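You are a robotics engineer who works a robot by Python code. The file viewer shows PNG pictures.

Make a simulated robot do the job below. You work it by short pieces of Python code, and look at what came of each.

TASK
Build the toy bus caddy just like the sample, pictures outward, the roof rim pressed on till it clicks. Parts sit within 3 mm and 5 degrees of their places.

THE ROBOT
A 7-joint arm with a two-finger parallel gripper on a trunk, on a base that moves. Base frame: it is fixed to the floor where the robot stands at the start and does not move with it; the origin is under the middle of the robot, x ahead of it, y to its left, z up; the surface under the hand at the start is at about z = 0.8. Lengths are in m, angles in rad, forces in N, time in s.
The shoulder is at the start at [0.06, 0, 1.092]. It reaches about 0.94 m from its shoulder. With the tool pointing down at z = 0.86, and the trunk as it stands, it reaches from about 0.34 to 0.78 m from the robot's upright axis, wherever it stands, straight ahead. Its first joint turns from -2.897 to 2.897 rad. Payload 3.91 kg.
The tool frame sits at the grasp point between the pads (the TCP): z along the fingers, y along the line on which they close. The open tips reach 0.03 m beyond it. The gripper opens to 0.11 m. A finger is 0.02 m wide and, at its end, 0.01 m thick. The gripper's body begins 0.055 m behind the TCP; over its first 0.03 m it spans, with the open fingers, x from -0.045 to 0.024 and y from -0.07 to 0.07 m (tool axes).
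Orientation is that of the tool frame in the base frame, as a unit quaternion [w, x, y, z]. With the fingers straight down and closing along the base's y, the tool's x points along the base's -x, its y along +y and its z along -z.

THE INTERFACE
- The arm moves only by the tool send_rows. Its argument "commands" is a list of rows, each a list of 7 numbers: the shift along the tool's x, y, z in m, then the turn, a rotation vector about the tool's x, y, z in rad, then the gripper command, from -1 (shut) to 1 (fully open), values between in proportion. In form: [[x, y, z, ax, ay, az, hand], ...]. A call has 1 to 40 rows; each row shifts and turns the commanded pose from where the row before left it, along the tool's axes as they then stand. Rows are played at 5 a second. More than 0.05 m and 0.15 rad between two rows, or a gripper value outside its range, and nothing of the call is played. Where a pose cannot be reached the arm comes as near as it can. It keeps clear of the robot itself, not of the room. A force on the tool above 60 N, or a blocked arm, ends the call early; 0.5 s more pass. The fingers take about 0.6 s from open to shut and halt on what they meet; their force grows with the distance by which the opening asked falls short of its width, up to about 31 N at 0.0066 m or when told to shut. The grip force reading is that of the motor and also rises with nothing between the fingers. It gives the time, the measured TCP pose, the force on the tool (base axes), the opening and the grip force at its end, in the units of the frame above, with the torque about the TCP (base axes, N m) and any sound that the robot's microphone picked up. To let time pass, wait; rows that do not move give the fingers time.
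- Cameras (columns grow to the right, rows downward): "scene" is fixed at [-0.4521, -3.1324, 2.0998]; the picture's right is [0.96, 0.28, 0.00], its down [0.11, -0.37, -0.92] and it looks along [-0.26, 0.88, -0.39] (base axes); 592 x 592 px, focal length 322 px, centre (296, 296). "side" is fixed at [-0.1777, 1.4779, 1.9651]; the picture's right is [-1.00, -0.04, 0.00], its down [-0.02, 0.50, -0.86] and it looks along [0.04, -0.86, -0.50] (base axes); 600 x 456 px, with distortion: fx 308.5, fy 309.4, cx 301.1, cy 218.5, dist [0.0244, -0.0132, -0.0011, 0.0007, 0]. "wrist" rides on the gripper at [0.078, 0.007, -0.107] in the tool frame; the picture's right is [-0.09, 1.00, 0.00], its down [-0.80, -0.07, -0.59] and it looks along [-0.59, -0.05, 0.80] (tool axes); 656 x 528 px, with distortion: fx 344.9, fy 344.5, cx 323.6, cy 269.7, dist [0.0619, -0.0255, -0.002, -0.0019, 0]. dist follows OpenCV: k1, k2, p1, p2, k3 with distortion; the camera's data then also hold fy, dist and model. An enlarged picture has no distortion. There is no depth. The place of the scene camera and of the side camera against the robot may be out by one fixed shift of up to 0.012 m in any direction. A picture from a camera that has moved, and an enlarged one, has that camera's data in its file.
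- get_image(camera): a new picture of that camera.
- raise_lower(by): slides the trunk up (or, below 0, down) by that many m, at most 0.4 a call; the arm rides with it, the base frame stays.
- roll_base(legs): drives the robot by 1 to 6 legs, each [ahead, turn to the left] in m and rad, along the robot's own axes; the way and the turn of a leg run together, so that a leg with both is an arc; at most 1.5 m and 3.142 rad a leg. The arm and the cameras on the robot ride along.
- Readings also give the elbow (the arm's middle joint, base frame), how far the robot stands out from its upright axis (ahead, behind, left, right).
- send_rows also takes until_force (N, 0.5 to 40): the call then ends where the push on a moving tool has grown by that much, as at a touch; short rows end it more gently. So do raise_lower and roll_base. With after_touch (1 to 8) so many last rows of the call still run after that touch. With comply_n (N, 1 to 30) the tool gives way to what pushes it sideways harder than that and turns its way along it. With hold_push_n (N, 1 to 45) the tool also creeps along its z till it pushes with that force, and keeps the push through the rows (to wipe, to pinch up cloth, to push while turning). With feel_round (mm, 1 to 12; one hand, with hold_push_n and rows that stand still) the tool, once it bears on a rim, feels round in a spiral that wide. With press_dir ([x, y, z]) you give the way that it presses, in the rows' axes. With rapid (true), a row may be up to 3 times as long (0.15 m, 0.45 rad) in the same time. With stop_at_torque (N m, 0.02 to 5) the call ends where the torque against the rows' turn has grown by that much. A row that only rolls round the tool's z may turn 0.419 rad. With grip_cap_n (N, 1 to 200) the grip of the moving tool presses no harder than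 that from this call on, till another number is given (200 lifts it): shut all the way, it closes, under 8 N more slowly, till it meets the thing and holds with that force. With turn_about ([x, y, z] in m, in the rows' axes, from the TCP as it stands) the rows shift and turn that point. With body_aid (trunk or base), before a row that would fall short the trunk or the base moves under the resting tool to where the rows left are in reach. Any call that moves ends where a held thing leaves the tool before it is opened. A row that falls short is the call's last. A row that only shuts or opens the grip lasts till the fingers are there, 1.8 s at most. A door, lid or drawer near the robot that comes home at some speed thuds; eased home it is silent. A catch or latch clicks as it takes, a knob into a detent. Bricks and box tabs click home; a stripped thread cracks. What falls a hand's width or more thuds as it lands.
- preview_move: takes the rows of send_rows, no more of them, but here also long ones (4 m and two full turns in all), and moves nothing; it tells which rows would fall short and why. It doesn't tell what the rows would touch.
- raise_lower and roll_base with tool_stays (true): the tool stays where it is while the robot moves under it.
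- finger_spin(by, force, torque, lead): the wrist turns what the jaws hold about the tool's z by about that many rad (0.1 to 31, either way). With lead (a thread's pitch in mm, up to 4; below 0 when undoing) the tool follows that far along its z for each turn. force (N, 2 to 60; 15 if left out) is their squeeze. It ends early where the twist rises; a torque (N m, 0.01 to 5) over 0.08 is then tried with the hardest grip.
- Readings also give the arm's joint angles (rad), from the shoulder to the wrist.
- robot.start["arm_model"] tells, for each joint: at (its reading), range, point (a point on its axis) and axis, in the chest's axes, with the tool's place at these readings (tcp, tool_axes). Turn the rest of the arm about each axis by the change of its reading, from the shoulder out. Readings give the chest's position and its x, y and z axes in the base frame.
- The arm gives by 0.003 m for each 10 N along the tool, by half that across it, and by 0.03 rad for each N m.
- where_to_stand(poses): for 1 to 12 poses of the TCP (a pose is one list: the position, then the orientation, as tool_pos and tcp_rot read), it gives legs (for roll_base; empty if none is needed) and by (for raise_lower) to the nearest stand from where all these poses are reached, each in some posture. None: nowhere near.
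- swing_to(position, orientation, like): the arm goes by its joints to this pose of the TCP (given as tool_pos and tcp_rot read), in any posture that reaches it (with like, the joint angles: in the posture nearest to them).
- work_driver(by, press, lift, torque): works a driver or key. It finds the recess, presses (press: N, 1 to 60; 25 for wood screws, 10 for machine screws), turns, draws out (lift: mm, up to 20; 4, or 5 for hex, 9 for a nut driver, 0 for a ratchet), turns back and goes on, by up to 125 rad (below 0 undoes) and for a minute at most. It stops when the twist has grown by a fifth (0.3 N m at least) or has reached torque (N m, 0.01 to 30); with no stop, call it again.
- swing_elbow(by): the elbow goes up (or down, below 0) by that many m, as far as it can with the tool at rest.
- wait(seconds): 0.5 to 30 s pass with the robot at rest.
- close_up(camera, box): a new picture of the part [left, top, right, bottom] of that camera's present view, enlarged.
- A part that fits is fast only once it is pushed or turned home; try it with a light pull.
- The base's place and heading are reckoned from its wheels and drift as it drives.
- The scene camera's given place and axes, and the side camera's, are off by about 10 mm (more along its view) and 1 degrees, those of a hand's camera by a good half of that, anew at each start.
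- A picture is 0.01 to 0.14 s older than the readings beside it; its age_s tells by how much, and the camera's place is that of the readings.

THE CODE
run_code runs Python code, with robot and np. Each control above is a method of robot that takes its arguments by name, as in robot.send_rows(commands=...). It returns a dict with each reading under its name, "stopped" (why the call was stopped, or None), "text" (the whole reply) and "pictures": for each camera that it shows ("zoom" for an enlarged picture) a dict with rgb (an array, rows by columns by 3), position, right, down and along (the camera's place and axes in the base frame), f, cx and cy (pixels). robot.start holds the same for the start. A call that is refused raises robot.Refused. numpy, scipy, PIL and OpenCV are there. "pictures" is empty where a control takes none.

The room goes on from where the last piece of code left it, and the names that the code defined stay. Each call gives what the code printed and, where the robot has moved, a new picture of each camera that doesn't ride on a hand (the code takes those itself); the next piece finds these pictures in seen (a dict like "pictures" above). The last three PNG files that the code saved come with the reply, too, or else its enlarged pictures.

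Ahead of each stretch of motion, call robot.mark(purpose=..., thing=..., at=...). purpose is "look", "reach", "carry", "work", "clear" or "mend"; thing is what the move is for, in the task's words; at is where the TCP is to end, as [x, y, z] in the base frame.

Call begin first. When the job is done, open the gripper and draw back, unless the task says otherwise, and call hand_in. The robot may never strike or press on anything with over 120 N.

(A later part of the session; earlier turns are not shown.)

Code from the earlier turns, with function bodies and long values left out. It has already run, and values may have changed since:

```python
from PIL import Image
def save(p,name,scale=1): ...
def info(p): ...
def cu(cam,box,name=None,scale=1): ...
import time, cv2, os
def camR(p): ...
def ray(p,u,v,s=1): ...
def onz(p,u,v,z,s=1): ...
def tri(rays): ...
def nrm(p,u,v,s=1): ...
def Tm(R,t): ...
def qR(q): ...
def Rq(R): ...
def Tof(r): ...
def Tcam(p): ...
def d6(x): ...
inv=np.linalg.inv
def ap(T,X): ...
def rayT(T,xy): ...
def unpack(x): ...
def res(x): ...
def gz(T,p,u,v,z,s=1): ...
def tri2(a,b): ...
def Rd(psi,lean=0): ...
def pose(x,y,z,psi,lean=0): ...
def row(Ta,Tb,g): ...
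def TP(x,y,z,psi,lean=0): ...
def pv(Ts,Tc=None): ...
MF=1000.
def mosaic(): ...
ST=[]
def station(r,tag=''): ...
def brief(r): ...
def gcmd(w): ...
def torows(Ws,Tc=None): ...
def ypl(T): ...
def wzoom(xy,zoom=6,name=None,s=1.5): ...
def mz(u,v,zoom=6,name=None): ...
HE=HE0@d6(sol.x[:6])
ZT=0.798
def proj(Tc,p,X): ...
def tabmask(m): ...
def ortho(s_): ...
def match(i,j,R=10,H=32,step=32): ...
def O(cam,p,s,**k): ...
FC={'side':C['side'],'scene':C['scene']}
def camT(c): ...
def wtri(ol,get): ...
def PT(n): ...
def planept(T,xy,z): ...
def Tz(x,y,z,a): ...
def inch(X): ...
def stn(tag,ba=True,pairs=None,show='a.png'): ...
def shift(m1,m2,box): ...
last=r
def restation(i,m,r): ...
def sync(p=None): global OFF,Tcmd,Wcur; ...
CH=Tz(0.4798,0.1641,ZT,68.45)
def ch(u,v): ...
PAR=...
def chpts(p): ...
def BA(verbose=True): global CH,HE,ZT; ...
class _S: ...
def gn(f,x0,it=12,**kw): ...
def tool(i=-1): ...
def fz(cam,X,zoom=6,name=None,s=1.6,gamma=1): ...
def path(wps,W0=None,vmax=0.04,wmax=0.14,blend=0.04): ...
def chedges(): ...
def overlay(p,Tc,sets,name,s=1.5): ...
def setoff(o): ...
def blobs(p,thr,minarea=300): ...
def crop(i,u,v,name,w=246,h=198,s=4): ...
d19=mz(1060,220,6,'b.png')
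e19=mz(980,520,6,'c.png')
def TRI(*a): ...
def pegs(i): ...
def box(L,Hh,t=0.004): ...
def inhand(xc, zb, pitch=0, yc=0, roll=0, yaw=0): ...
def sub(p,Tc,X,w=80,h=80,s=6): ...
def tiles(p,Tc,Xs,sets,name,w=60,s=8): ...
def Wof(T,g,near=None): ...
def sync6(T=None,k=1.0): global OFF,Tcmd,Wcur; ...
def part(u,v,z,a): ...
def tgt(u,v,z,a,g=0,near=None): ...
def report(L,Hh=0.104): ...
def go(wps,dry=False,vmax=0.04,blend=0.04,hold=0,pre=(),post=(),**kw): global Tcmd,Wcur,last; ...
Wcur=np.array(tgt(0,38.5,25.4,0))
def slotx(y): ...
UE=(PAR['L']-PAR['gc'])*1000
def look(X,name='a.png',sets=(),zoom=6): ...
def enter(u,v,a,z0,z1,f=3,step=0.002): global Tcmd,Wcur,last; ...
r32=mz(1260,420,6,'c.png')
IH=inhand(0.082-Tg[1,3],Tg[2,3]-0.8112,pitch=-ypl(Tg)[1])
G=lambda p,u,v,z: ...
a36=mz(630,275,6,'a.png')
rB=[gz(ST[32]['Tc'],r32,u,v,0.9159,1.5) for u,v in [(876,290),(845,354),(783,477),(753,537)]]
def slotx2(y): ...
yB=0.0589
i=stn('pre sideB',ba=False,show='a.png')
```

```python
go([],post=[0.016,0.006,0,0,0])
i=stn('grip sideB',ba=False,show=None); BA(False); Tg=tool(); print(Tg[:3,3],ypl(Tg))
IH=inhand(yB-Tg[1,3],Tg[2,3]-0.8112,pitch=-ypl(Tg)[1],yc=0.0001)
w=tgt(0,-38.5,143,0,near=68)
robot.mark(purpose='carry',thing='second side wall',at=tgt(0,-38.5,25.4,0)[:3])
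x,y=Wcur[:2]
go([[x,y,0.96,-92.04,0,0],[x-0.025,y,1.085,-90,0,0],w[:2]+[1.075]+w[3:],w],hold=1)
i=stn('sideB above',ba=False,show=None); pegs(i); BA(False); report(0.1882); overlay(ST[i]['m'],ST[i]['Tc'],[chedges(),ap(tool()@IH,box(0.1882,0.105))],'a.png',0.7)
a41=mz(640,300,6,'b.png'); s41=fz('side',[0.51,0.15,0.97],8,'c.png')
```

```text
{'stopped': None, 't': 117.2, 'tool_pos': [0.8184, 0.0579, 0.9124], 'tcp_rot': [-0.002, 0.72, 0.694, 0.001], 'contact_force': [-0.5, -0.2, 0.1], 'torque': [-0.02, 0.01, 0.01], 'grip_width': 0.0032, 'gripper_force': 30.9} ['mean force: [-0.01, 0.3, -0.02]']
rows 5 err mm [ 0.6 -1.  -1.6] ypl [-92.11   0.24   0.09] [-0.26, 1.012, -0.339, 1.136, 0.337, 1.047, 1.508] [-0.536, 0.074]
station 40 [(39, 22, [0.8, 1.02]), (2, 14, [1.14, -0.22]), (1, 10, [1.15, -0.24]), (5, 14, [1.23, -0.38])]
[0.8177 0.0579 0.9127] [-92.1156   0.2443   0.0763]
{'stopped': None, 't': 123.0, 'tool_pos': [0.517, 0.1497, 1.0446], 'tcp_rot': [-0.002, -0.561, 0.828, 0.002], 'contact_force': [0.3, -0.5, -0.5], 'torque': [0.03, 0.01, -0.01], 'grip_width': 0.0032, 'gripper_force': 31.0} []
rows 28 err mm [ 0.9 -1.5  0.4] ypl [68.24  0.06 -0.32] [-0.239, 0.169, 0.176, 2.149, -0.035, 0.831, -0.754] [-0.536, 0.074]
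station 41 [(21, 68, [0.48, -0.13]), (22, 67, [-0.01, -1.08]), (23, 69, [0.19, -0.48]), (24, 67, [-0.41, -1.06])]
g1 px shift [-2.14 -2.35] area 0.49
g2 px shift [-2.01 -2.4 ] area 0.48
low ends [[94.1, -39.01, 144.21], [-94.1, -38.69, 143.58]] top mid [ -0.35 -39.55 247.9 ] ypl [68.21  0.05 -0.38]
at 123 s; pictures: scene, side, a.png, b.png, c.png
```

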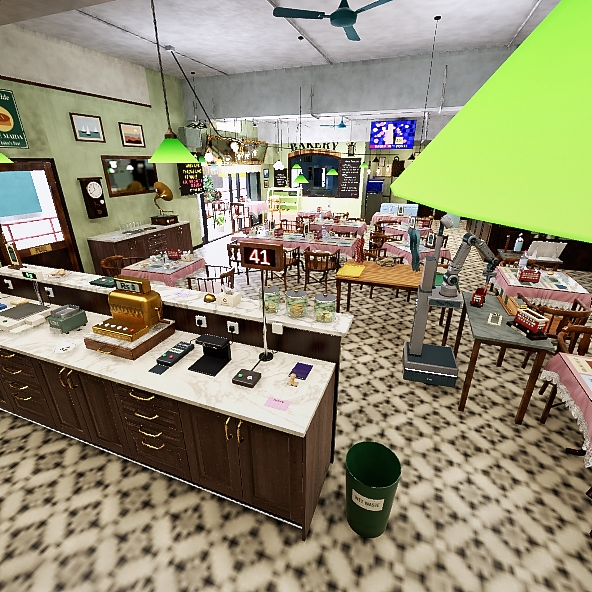

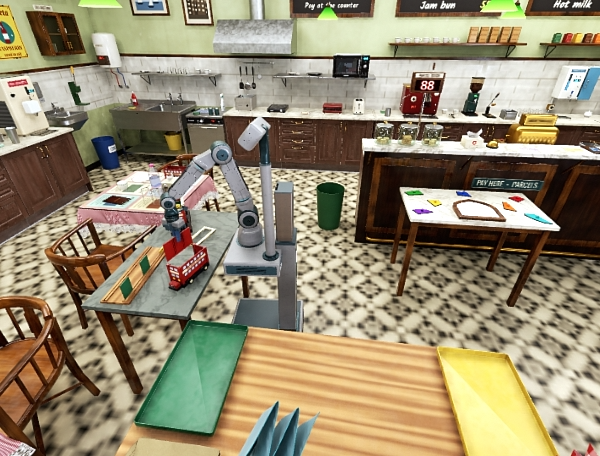

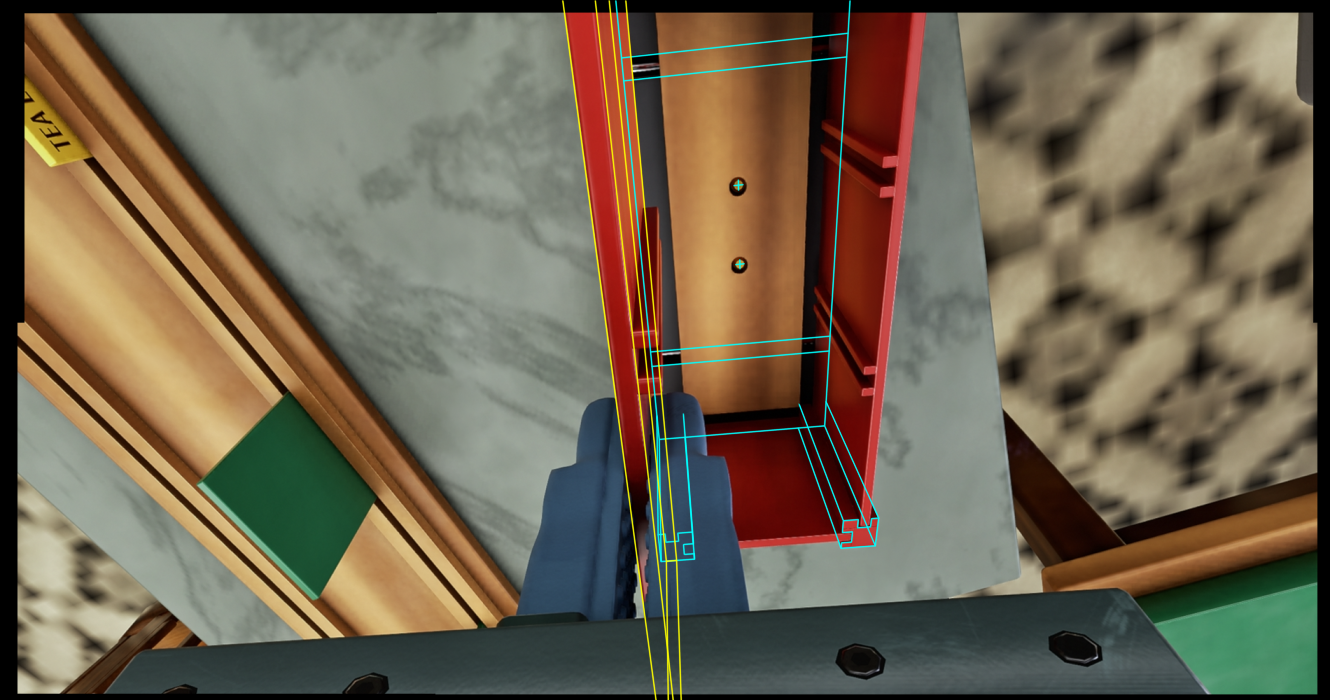

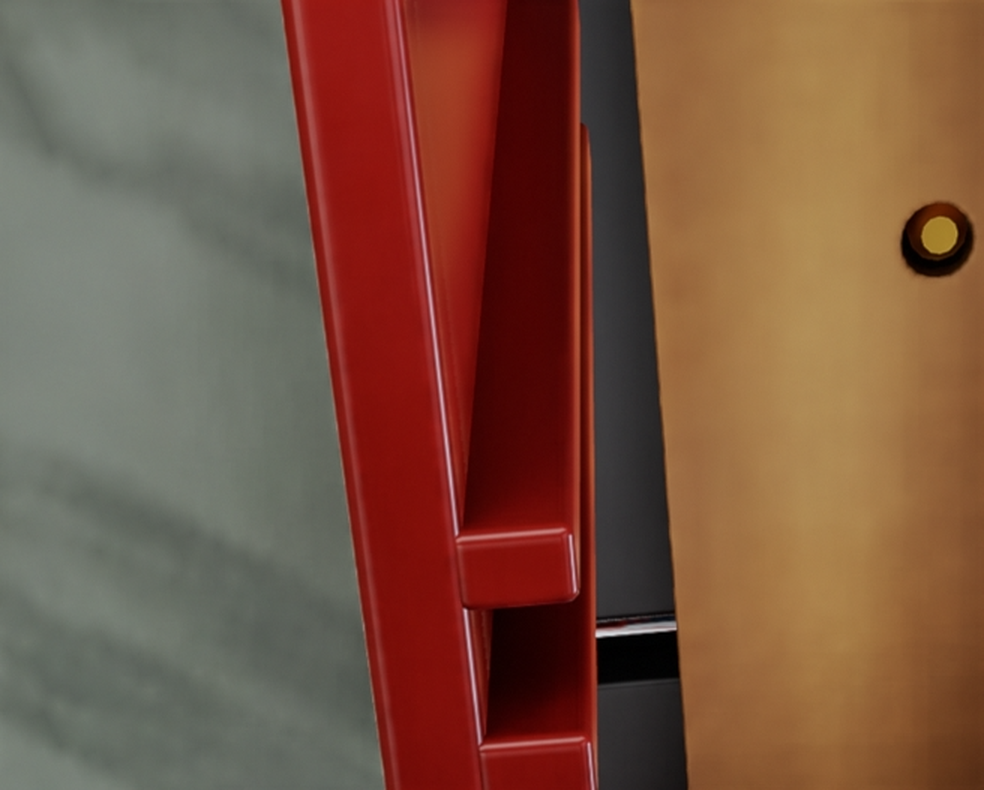

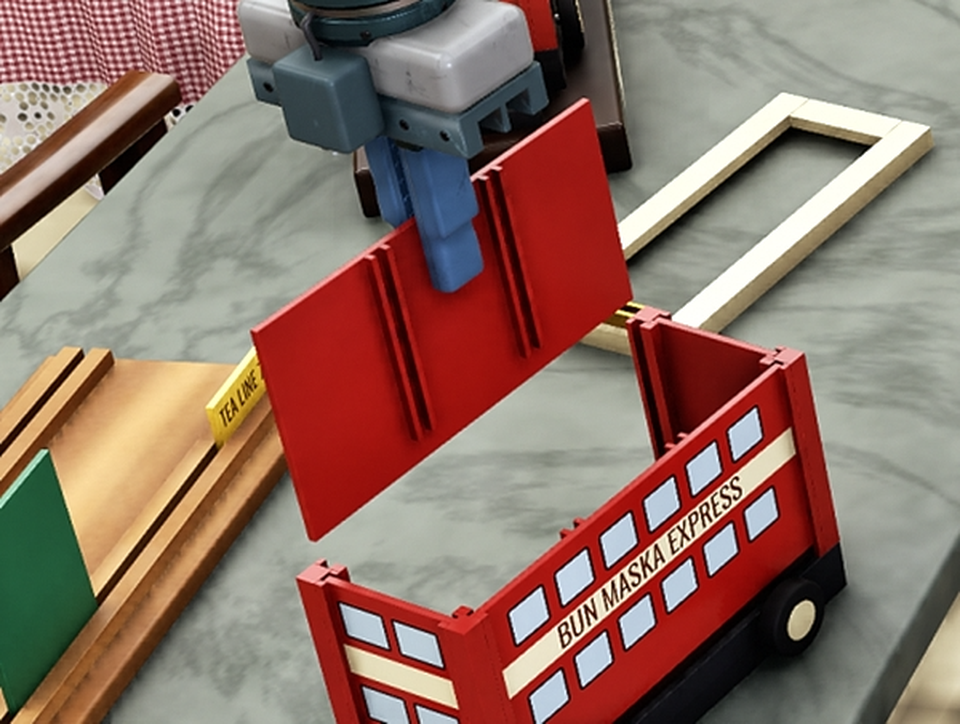

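```python
zb=IH[2,3]; zt_=zb-0.1048; G=lambda p,u,v,z: (gz(HE,p,u,v,z,1.5)*1000).round(2)
print(zb,G(a41,515,534,zt_),G(a41,520,605,zt_),G(a41,535,743,zt_),G(a41,282,0,zt_),G(a41,385,788,zt_))
xg=(G(a41,520,605,zt_)[0]+G(a41,535,743,zt_)[0])/2
# ribs of the wall already in place, from station 34
m=ST[34]['m']; print([inch(gz(ST[34]['Tc'],m,u,v,ZT+0.1302,0.7)).round(1) for u,v in [(864,188),(881,187),(1091,169),(1108,167),(657,186)]])
xc=(xg-31.9)/1000+0.1048*np.radians(-ypl(Tg)[1]); print('xc',xc,IH[0,3]); IH[0,3]=xc
report(0.1882); Tp=tool()@IH
tiles(s41,FC['side'],[ap(Tp,[0.094,0,-0.005]),ap(Tp,[-0.094,0,-0.005])],[chedges(),ap(Tp,box(0.1882,0.1048))],'b.png'); os.remove('/tmp/t.png')
sync6(k=0.45)
go([tgt(0,-38.5,132.5,0)],vmax=0.004,hold=1,until_force=3)
i=stn('sideB above2',ba=False,show=None); pegs(i); BA(False); report(0.1882)
```

```text
0.1015295031123109 [36.29  3.99 -3.27] [33.65  3.91 -3.27] [28.29  3.95 -3.27] [54.54 -1.79 -3.27] [26.98 -1.87 -3.27]
[array([-34.3,  33.2, 130.2]), array([-29.4,  33.1, 130.2]), array([ 30.1,  32.8, 130.2]), array([ 34.7,  32.9, 130.2]), array([-94.3,  38.8, 130.2])]
xc -0.0013768792307799602 0.0010012775250163933
low ends [[96.47, -39.02, 144.21], [-91.72, -38.69, 143.58]] top mid [  2.03 -39.55 247.89] ypl [68.21  0.05 -0.38]
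OFF [-0.63 -0.38 -1.89] drot [-0.38 -0.19  0.1 ]
{'stopped': None, 't': 124.4, 'tool_pos': [0.5155, 0.1489, 1.0336], 'tcp_rot': [-0.004, -0.56, 0.829, -0.002], 'contact_force': [-0.3, 0.2, -0.3], 'torque': [0.04, 0.0, 0.02], 'grip_width': 0.0032, 'gripper_force': 30.6} []
rows 6 err mm [ 0.3 -0.  -0.1] ypl [68.08  0.51 -0.07] [-0.246, 0.187, 0.175, 2.168, -0.052, 0.796, -0.737] [-0.536, 0.074]
station 42 [(41, 68, [0.1, 0.47]), (21, 65, [0.59, 0.37]), (22, 63, [0.09, -0.62]), (23, 64, [0.29, 0.01])]
g1 px shift [-0.43  0.19] area 0.53
g2 px shift [-0.59  0.25] area 0.5
low ends [[93.93, -38.65, 131.39], [-94.26, -38.16, 132.25]] top mid [  0.31 -38.5  235.82] ypl [68.16  0.51 -0.06]
at 124 s; pictures: scene, side, b.png
```

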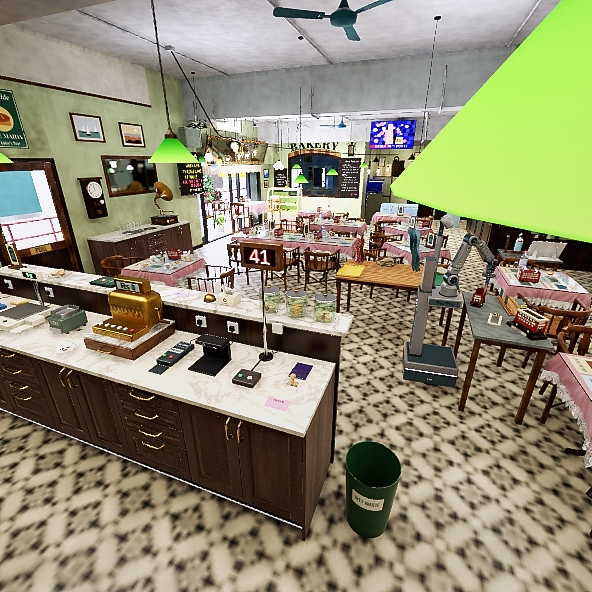

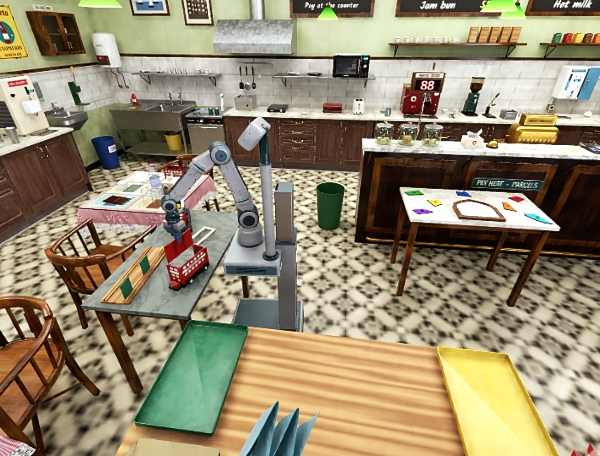

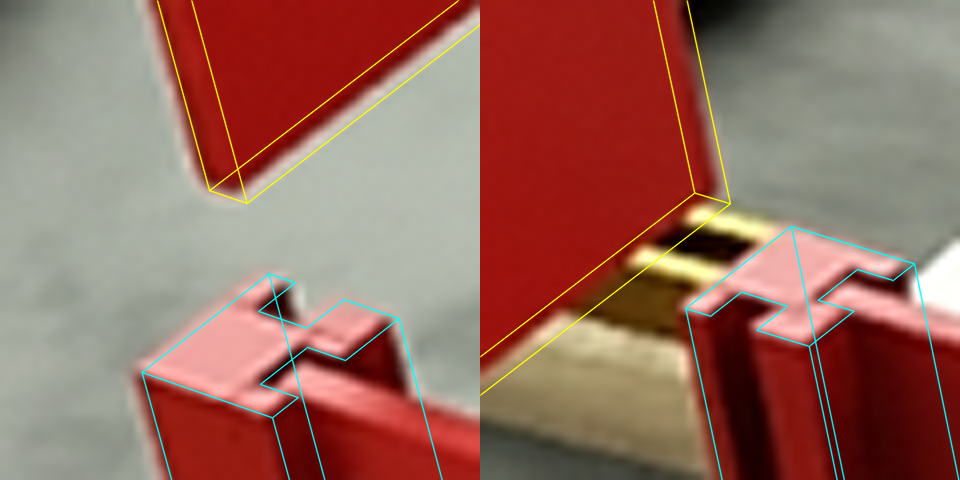

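```python
enter(0,-38.5,0,132.3,123)
if not last['stopped']:
    go([tgt(0,-38.5,23.5,0)],vmax=0.005,until_force=6)
i=stn('sideB down',ba=False,show=None); pegs(i); BA(False); report(0.1882); overlay(ST[i]['m'],ST[i]['Tc'],[chedges()],'a.png',0.7)
s41=fz('side',[0.50,0.15,0.92],8,'c.png')
```

```text
{'stopped': None, 't': 126.3, 'tool_pos': [0.5148, 0.1494, 1.0268], 'tcp_rot': [-0.002, -0.56, 0.828, -0.002], 'contact_force': [0.8, 0.2, -1.2], 'torque': [0.03, 0.0, 0.03], 'grip_width': 0.0032, 'gripper_force': 30.8} []
{'stopped': "stopped in row 22: the force on the tool changed by as much as was asked; the commanded pose now lies on the row's line, as far along as the tool got", 't': 131.5, 'tool_pos': [0.5141, 0.1481, 0.9266], 'tcp_rot': [-0.002, -0.56, 0.828, 0.0], 'contact_force': [-0.1, 0.7, 0.2], 'torque': [0.09, -0.03, 0.0], 'grip_width': 0.0032, 'gripper_force': 30.7} []
rows 22 err mm [-1.1 -0.8  1.9] ypl [68.14  0.19 -0.13] [-0.278, 0.414, 0.143, 2.253, -0.127, 0.485, -0.668] [-0.536, 0.074]
station 43 [(24, 62, [-1.69, -0.46]), (21, 63, [-0.8, 0.46]), (22, 63, [-1.32, -0.52]), (23, 63, [-1.11, 0.1])]
g1 px shift [ 3.9  -2.87] area 0.45
g2 px shift [ 3.69 -2.09] area 0.44
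low ends [[93.65, -38.62, 25.35], [-94.55, -38.15, 25.23]] top mid [ -0.51 -38.48 129.29] ypl [68.17  0.21 -0.05]
at 132 s; pictures: scene, side, a.png, c.png
```

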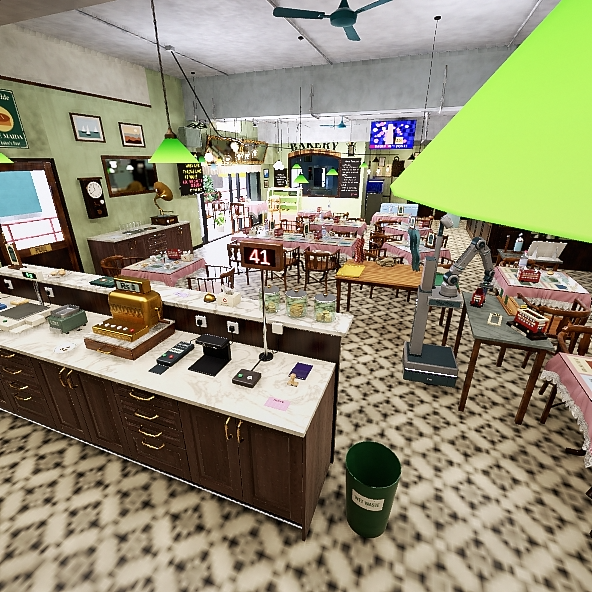

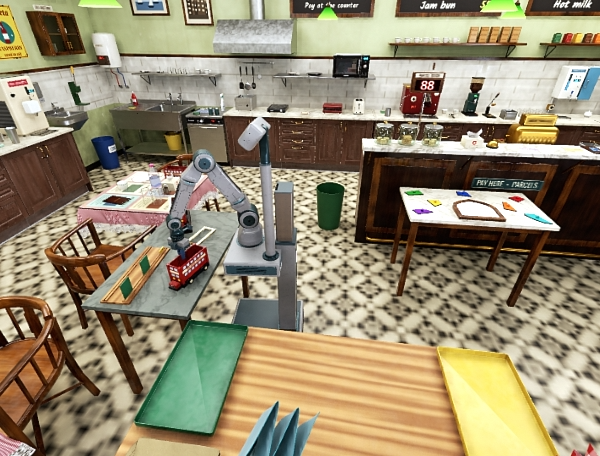

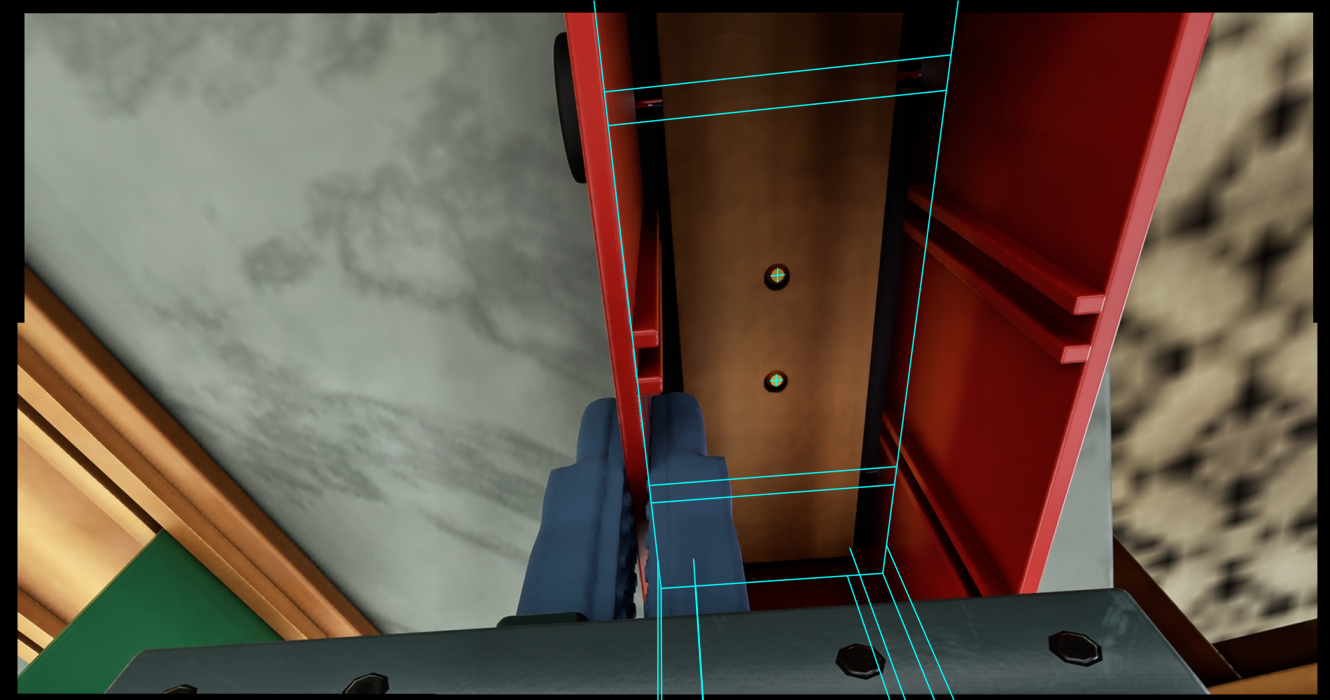

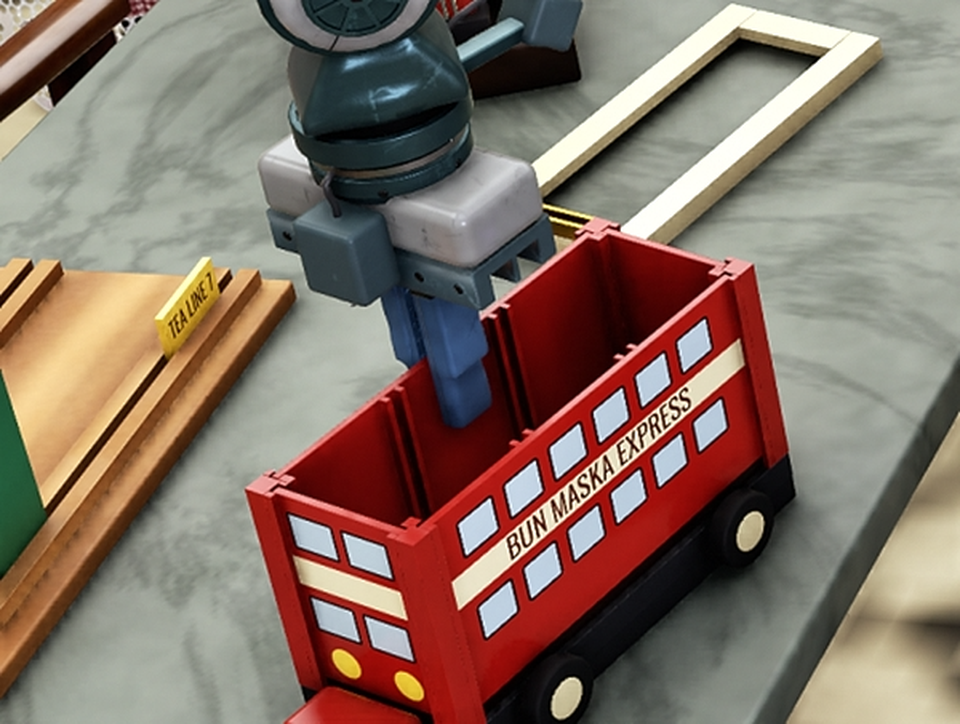

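```python
robot.mark(purpose='clear',thing='second side wall',at=[Wcur[0],Wcur[1],0.99])
go([[Wcur[0],Wcur[1],0.99,Wcur[3],0,0.036]],pre=[0.02,0.028],vmax=0.035)
i=stn('walls',ba=False,show=None); pegs(i); BA(False); overlay(ST[i]['m'],ST[i]['Tc'],[],'a.png',0.7)
def multi(Xs,name,w=164,s=3,sets=()):
    ims=[];ps=[]
    for X in Xs:
        q=ap(inv(ST[-1]['Tc']),X); p=sub(wzoom(q[:2]/q[2],6),ST[-1]['Tc'],X,w,w,s); ps.append(p); overlay(p,ST[-1]['Tc'],sets,name,1); ims.append(np.array(Image.open(name)))
    while len(ims)%2: ims.append(ims[0]*0)
    Image.fromarray(np.vstack([np.hstack(ims[k:k+2]) for k in range(0,len(ims),2)])).save(name)
    for k,p in enumerate(ps): p['cx']+=(k%2)*w*s; p['cy']+=(k//2)*w*s
    return ps
g44=multi([ap(CH,[u,v,0.1302]) for u in(-0.032,0.032) for v in(-0.036,0.036)],'b.png')
```

```text
{'stopped': None, 't': 133.9, 'tool_pos': [0.5166, 0.1486, 0.9887], 'tcp_rot': [-0.002, -0.56, 0.828, -0.001], 'contact_force': [-0.4, 0.3, 0.6], 'torque': [0.04, 0.03, 0.0], 'grip_width': 0.0355, 'gripper_force': 0.0} []
rows 7 err mm [ 1.4 -0.3 -1.3] ypl [68.14  0.25 -0.03] [-0.241, 0.274, 0.178, 2.211, -0.082, 0.665, -0.712] [-0.536, 0.074]
station 44 [(21, 57, [0.24, 0.95]), (22, 56, [-0.3, -0.03]), (23, 58, [-0.09, 0.57]), (42, 56, [-0.4, 0.61])]
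g1 px shift [-0.21  0.75] area 0.51
g2 px shift [-0.18  0.33] area 0.48
at 134 s; pictures: scene, side, a.png, b.png
```

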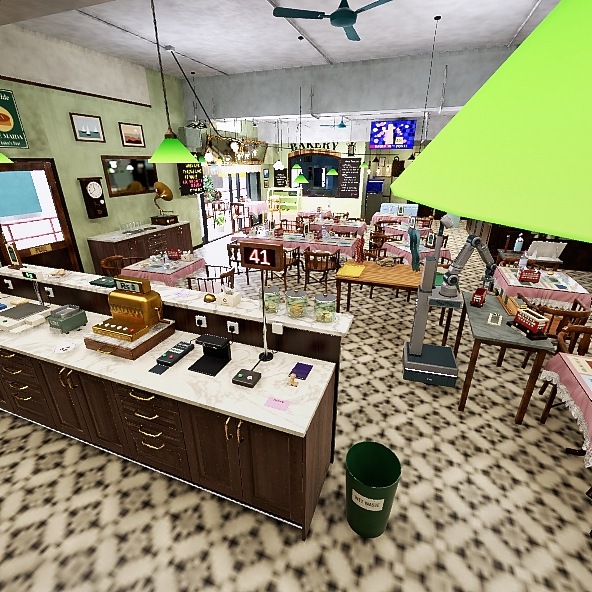

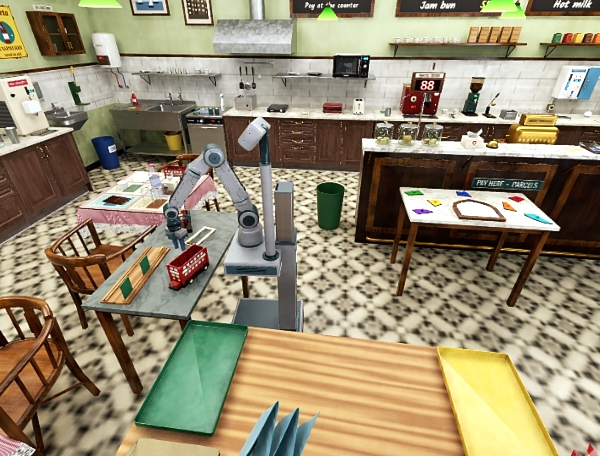

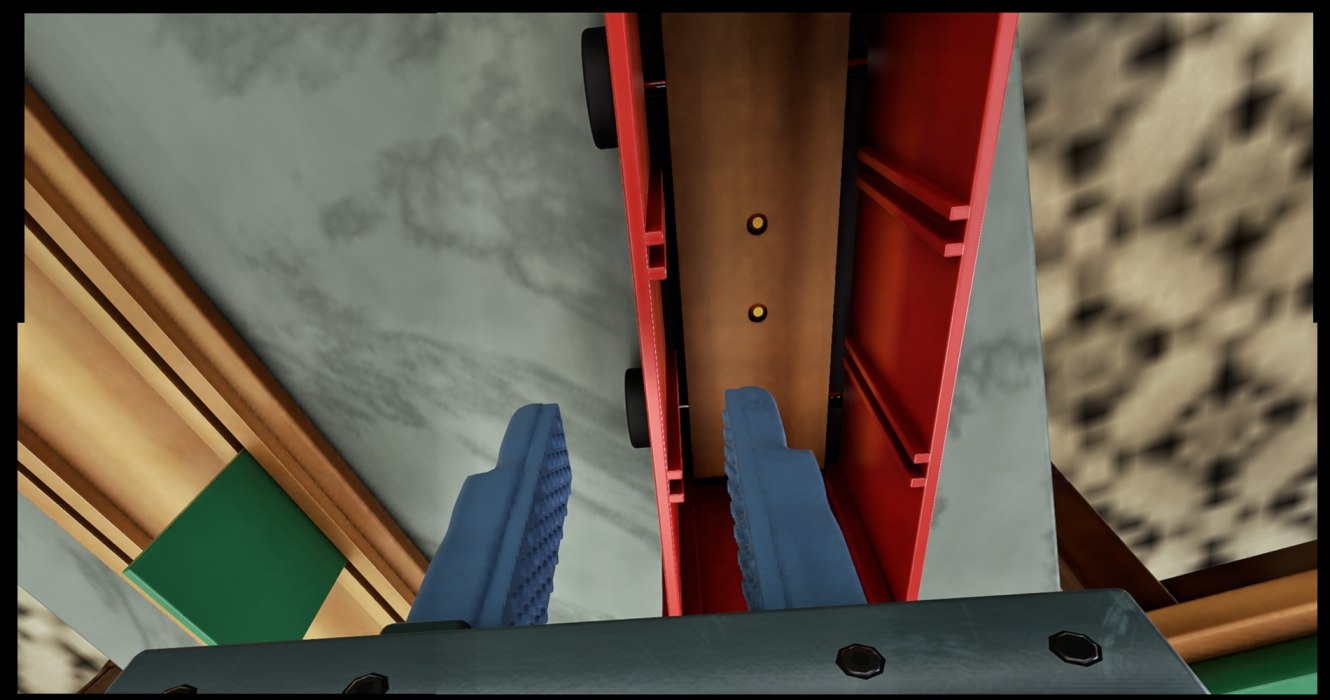

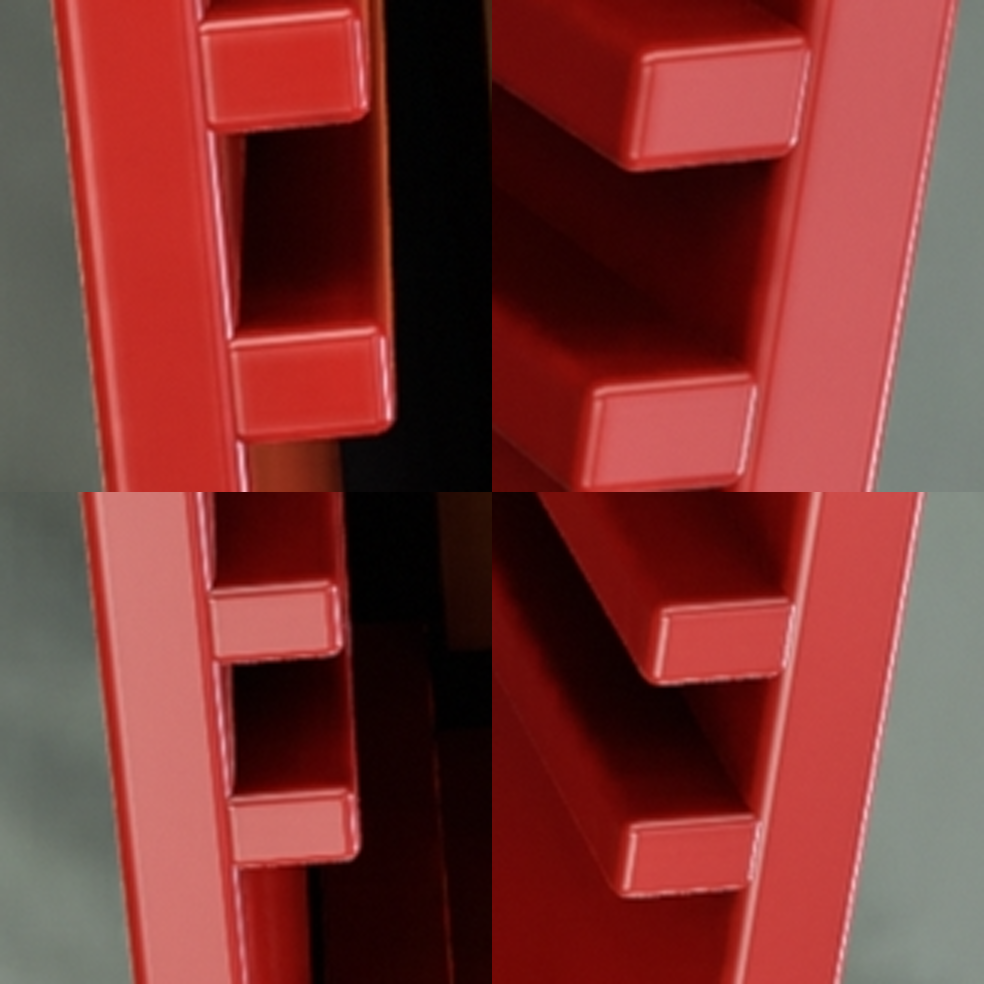

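```python
Tc=ST[44]['Tc']; GR=[]
for p,pts in zip(g44,[[(290,128),(305,328),(222,235)],[(712,166),(672,376),(781,265)],[(280,659),(290,791),(226,730)],[(718,683),(690,817),(769,748)]]):
    X=[inch(gz(Tc,p,u,v,ZT+0.1301)) for u,v in pts]; GR.append([(X[0][0]+X[1][0])/2,X[2][1],X[1][0]-X[0][0]]); print(np.round(X,2).tolist(),np.round(GR[-1],2))
Tc=ST[19]['Tc']; G=lambda p,u,v,z=0.9077: gz(Tc,p,u,v,z,1.5)
print((G(d19,568,163)+G(d19,647,156))/2,(G(e19,526,536)+G(e19,581,532))/2, gz(ST[26]['Tc'],ST[26]['m'],612,204.5,0.9077,0.7), gz(ST[32]['Tc'],ST[32]['m'],617,206,0.9077,0.7))
y1=0.3517
sync(Wcur[:3]+(tool()[:3,3]-Wcur[:3])*0.5)
robot.mark(purpose='reach',thing='first divider',at=[slotx(y1),y1,0.907])
go([[Wcur[0]+0.02,Wcur[1]+0.02,1.003,70,0,0.034],[slotx(y1),y1,0.99,87.96,0,0.032],[slotx(y1),y1,0.907,87.96,0,0.03]])
i=stn('pre div1',ba=False,show='a.png'); BA(False); print(tool()[:3,3],ypl(tool()),slotx(y1))
```

```text
[[-34.89, -34.61, 130.1], [-29.82, -34.68, 130.1], [-32.38, -36.65, 130.1]] [-32.36 -36.65   5.07]
[[-34.02, 35.04, 130.1], [-28.99, 34.84, 130.1], [-31.47, 37.18, 130.1]] [-31.5   37.18   5.03]
[[29.02, -34.73, 130.1], [34.13, -34.78, 130.1], [31.58, -36.7, 130.1]] [ 31.58 -36.7    5.11]
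[[29.94, 35.08, 130.1], [34.9, 34.84, 130.1], [32.51, 37.02, 130.1]] [32.42 37.02  4.96]
[0.723  0.2076 0.9077] [0.7271 0.3161 0.9077] [0.7229 0.2075 0.9077] [0.7203 0.1364 0.9077]
OFF mm [-0.0459 -0.5783 -2.3895]
{'stopped': None, 't': 136.5, 'tool_pos': [0.7271, 0.3512, 0.9073], 'tcp_rot': [0.001, -0.694, 0.72, 0.001], 'contact_force': [0.1, -0.7, -0.4], 'torque': [0.0, -0.01, 0.0], 'grip_width': 0.0295, 'gripper_force': 0.1} []
rows 12 err mm [-0.6 -0.5  0.3] ypl [87.89 -0.16 -0.  ] [-0.442, 1.028, 0.234, 1.094, -0.229, 1.044, -0.852] [-0.536, 0.074]
station 45 [(30, 43, [-0.36, -0.02]), (28, 44, [1.12, 0.12]), (29, 44, [0.53, 1.24]), (31, 42, [1.1, -0.72])]
[0.7268 0.3516 0.907 ] [87.8867 -0.0358 -0.0844] 0.72770915312418
at 137 s; pictures: scene, side, a.png
```

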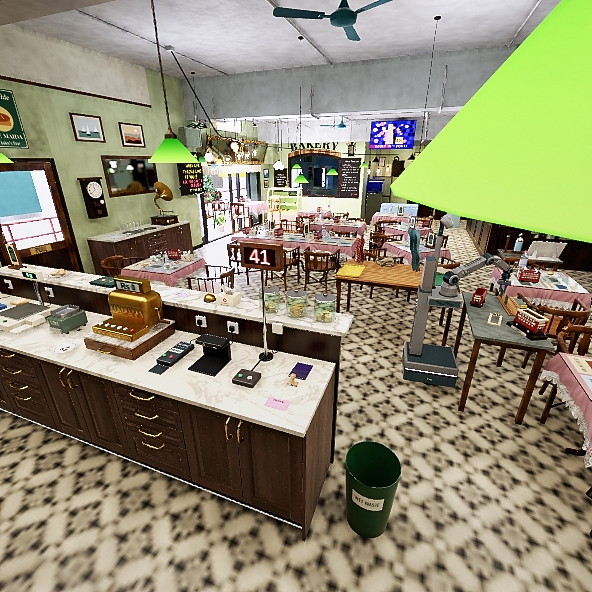

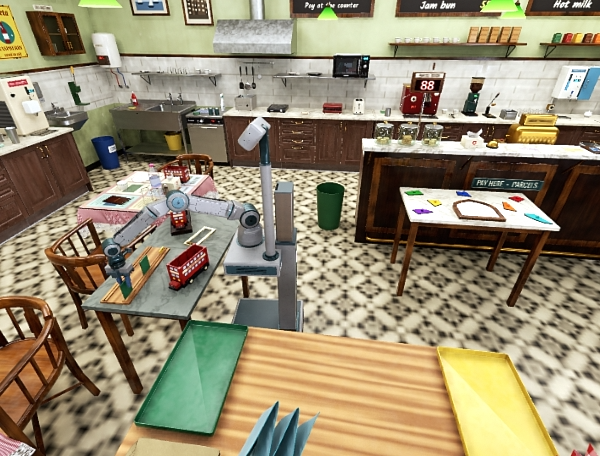

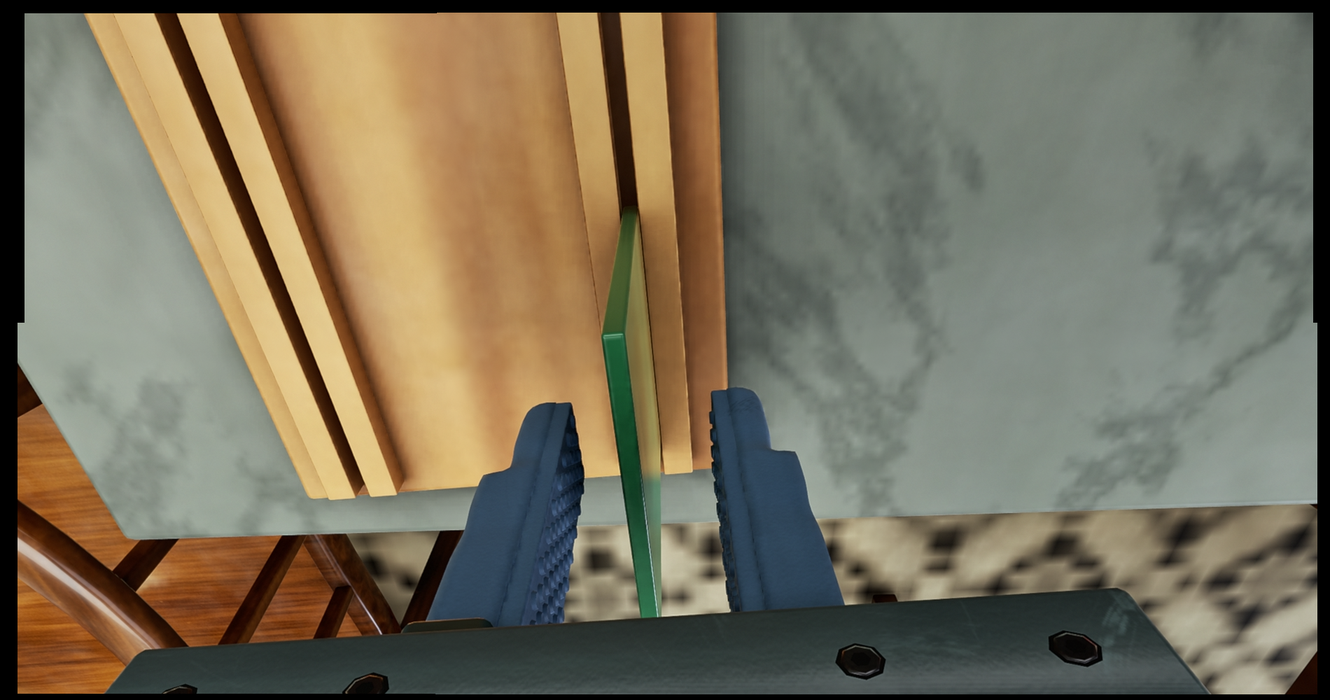

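```python
go([[slotx(y1)+0.0005,y1,0.907,87.96,0,0.016]],vmax=0.01,post=[0.006,0,0,0])
i=stn('grip div1',ba=False,show=None); BA(False); Tg=tool(); print(Tg[:3,3],ypl(Tg))
IH=inhand(Tg[1,3]-y1,Tg[2,3]-0.8112,pitch=-ypl(Tg)[1],yc=0.0001)
D1=(32.0,0.16); DA=-90.65
w=tgt(*D1,142,DA,near=-21)
robot.mark(purpose='carry',thing='first divider',at=tgt(*D1,33.5,DA)[:3])
x,y=Wcur[:2]
go([[x,y,0.955,87.96,0,0],[x-0.02,y-0.01,1.06,80,0,0],w[:2]+[1.068]+w[3:],w],hold=1)
i=stn('div1 above',ba=False,show=None); pegs(i); BA(False); report(0.0712,0.0965); overlay(ST[i]['m'],ST[i]['Tc'],[chedges(),ap(tool()@IH,box(0.0712,0.0965))],'a.png',0.7)
a47=mz(630,265,6,'b.png')
```

```text
{'stopped': None, 't': 138.4, 'tool_pos': [0.7286, 0.3515, 0.9075], 'tcp_rot': [0.0, -0.694, 0.72, 0.001], 'contact_force': [0.5, 0.3, 0.5], 'torque': [-0.01, -0.03, 0.01], 'grip_width': 0.0031, 'gripper_force': 30.8} ['mean force: [-0.16, -0.4, 0.22]']
rows 5 err mm [ 0.4 -0.2  0.5] ypl [87.89 -0.08 -0.08] [-0.443, 1.031, 0.234, 1.084, -0.229, 1.051, -0.853] [-0.536, 0.074]
station 46 [(45, 50, [0.07, -0.37]), (30, 45, [-0.3, -0.38]), (28, 46, [1.2, -0.24]), (29, 46, [0.59, 0.9])]
[0.7282 0.352  0.9074] [87.8781  0.0153 -0.1013]
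{'stopped': None, 't': 142.9, 'tool_pos': [0.4911, 0.1937, 1.0371], 'tcp_rot': [-0.003, 0.194, 0.981, -0.001], 'contact_force': [0.3, -0.3, -0.8], 'torque': [0.0, 0.04, -0.01], 'grip_width': 0.0031, 'gripper_force': 31.3} []
rows 21 err mm [-0.6  0.1 -0.8] ypl [-22.37   0.32   0.18] [-0.6, 0.173, -0.075, 2.166, 0.021, 0.808, 0.901] [-0.536, 0.074]
station 47 [(28, 69, [-0.98, 0.08]), (29, 69, [-1.62, 1.2]), (30, 69, [-2.56, -0.0]), (34, 19, [-1.65, 1.32])]
low ends [[31.07, -35.51, 142.08], [31.79, 35.69, 142.37]] top mid [ 31.64  -0.3  238.72] ypl [-22.29   0.25   0.12]
at 143 s; pictures: scene, side, a.png, b.png
```

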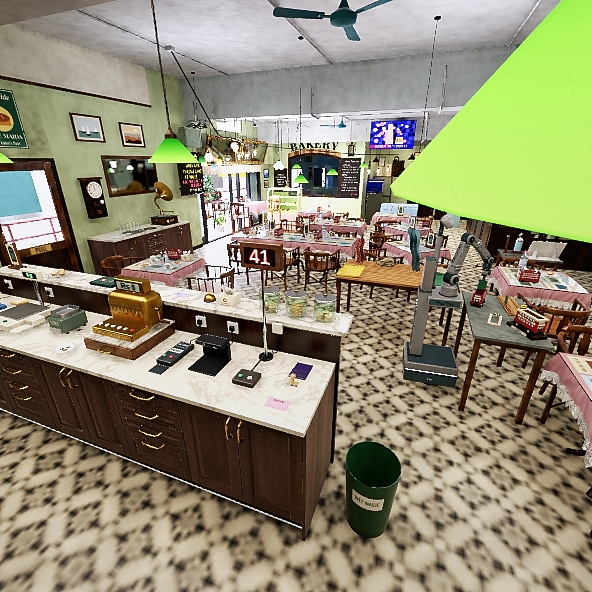

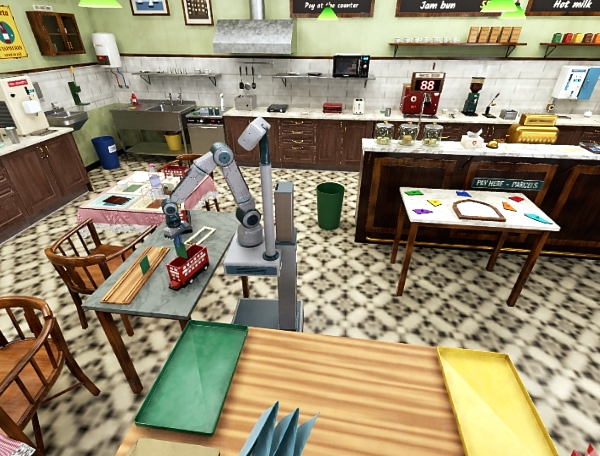

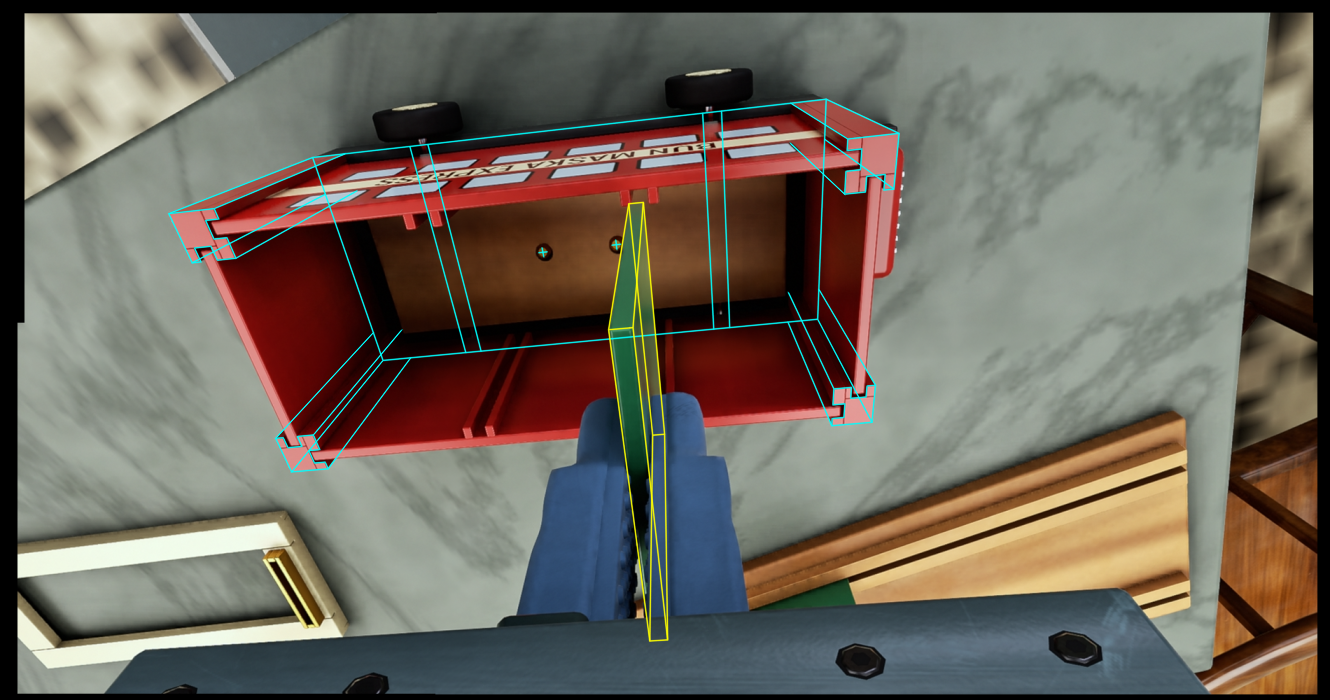

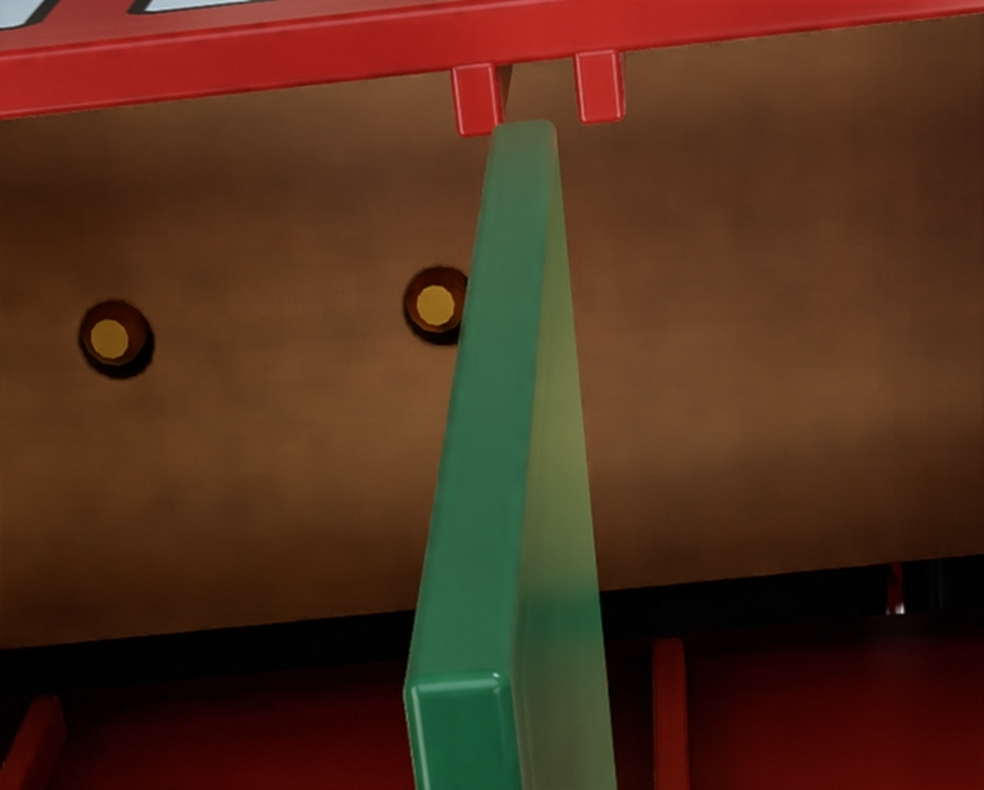

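```python
def pegs(i,which=('g1','g2')):
    m=ST[i]['m']; mp=chpts(PAR)
    for k in which:
        uv=proj(ST[i]['Tc'],m,ap(CH,mp[k])); d=ap(inv(ST[i]['Tc'])@CH,mp[k])[2]; r=0.0026/d*MF; l,t=int(uv[0]-20),int(uv[1]-20)
        if l<0 or t<0 or t>880: continue
        g=m['rgb'][t:t+41,l:l+41,1].astype(float); yy,xx=np.mgrid[:41,:41]+0.5; c0=uv-[l,t]; c=c0
        for it in range(3):
            inn=np.hypot(xx-c[0],yy-c[1])<r; hi=np.percentile(g[inn],80); lo=np.percentile(g[inn],25)
            w=np.clip((g-(lo+0.45*(hi-lo)))/(0.3*(hi-lo)+1e-6),0,1)*inn; c=np.array([(w*xx).sum(),(w*yy).sum()])/w.sum()
        ar=w.sum()/(np.pi*r*r); ok=hi-lo>40 and 0.44<ar<0.6 and np.linalg.norm(c-c0)<6
        print(k,'px shift',(c-c0).round(2),'area',round(ar,2),ok)
        if ok: O(i,m,1,**{k:tuple(c+[l,t])})
pegs(47); BA(False)
zb=IH[2,3]; G=lambda p,u,v,z: (gz(HE,p,u,v,z,1.5)*1000).round(2)
print(zb,G(a47,493,124,zb),G(a47,555,119,zb),G(a47,619,785,zb),G(a47,403,684,zb-0.0965),G(a47,510,676,zb-0.0965))
print('groove',[inch(gz(ST[47]['Tc'],a47,u,v,ZT+0.1301,1.5)).round(2) for u,v in [(498,95),(577,90),(535,59)]])
IH[0,3]=(G(a47,493,124,zb)[0]+G(a47,555,119,zb)[0])/2000-0.0356; report(0.0712,0.0965)
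sync6(k=0.45)
go([tgt(*D1,132.3,DA)],vmax=0.004,hold=1,until_force=3)
i=stn('div1 above2',ba=False,show=None); pegs(i); BA(False); report(0.0712,0.0965)
a48=look(ap(tool()@IH,[-0.035,0,0]))
```

```text
g1 px shift [-0.07 -0.22] area 0.49 True
g2 px shift [-0.05 -0.14] area 0.49 True
0.09624595154779314 [35.93 -1.81 96.25] [35.88  2.02 96.25] [-6.86  2.21 96.25] [35.94 -1.86 -0.25] [35.89  2.09 -0.25]
groove [array([ 29.68,  35.07, 130.1 ]), array([ 34.81,  34.87, 130.1 ]), array([ 32.31,  36.94, 130.1 ])]
low ends [[31.07, -35.55, 142.08], [31.79, 35.64, 142.37]] top mid [ 31.64  -0.36 238.73] ypl [-22.29   0.25   0.12]
OFF [ 0.09 -0.8  -2.31] drot [ 0.12  0.24 -0.07]
{'stopped': None, 't': 144.3, 'tool_pos': [0.4911, 0.1945, 1.0271], 'tcp_rot': [0.001, 0.193, 0.981, 0.001], 'contact_force': [-0.2, -0.1, 0.4], 'torque': [0.03, 0.0, 0.01], 'grip_width': 0.0031, 'gripper_force': 31.0} []
rows 6 err mm [-0.6  0.8 -1. ] ypl [-22.26  -0.09  -0.13] [-0.602, 0.187, -0.073, 2.183, 0.019, 0.768, 0.904] [-0.536, 0.074]
station 48 [(47, 80, [1.09, 0.78]), (28, 69, [0.04, 0.91]), (29, 69, [-0.62, 2.01]), (30, 69, [-1.33, 0.76])]
g1 px shift [ 2.12 -3.29] area 0.5 True
g2 px shift [ 2.08 -3.4 ] area 0.5 True
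low ends [[31.8, -35.37, 131.97], [32.5, 35.83, 131.82]] top mid [ 31.96   0.44 228.4 ] ypl [-22.28  -0.11  -0.12]
at 144 s; pictures: scene, side, a.png
```

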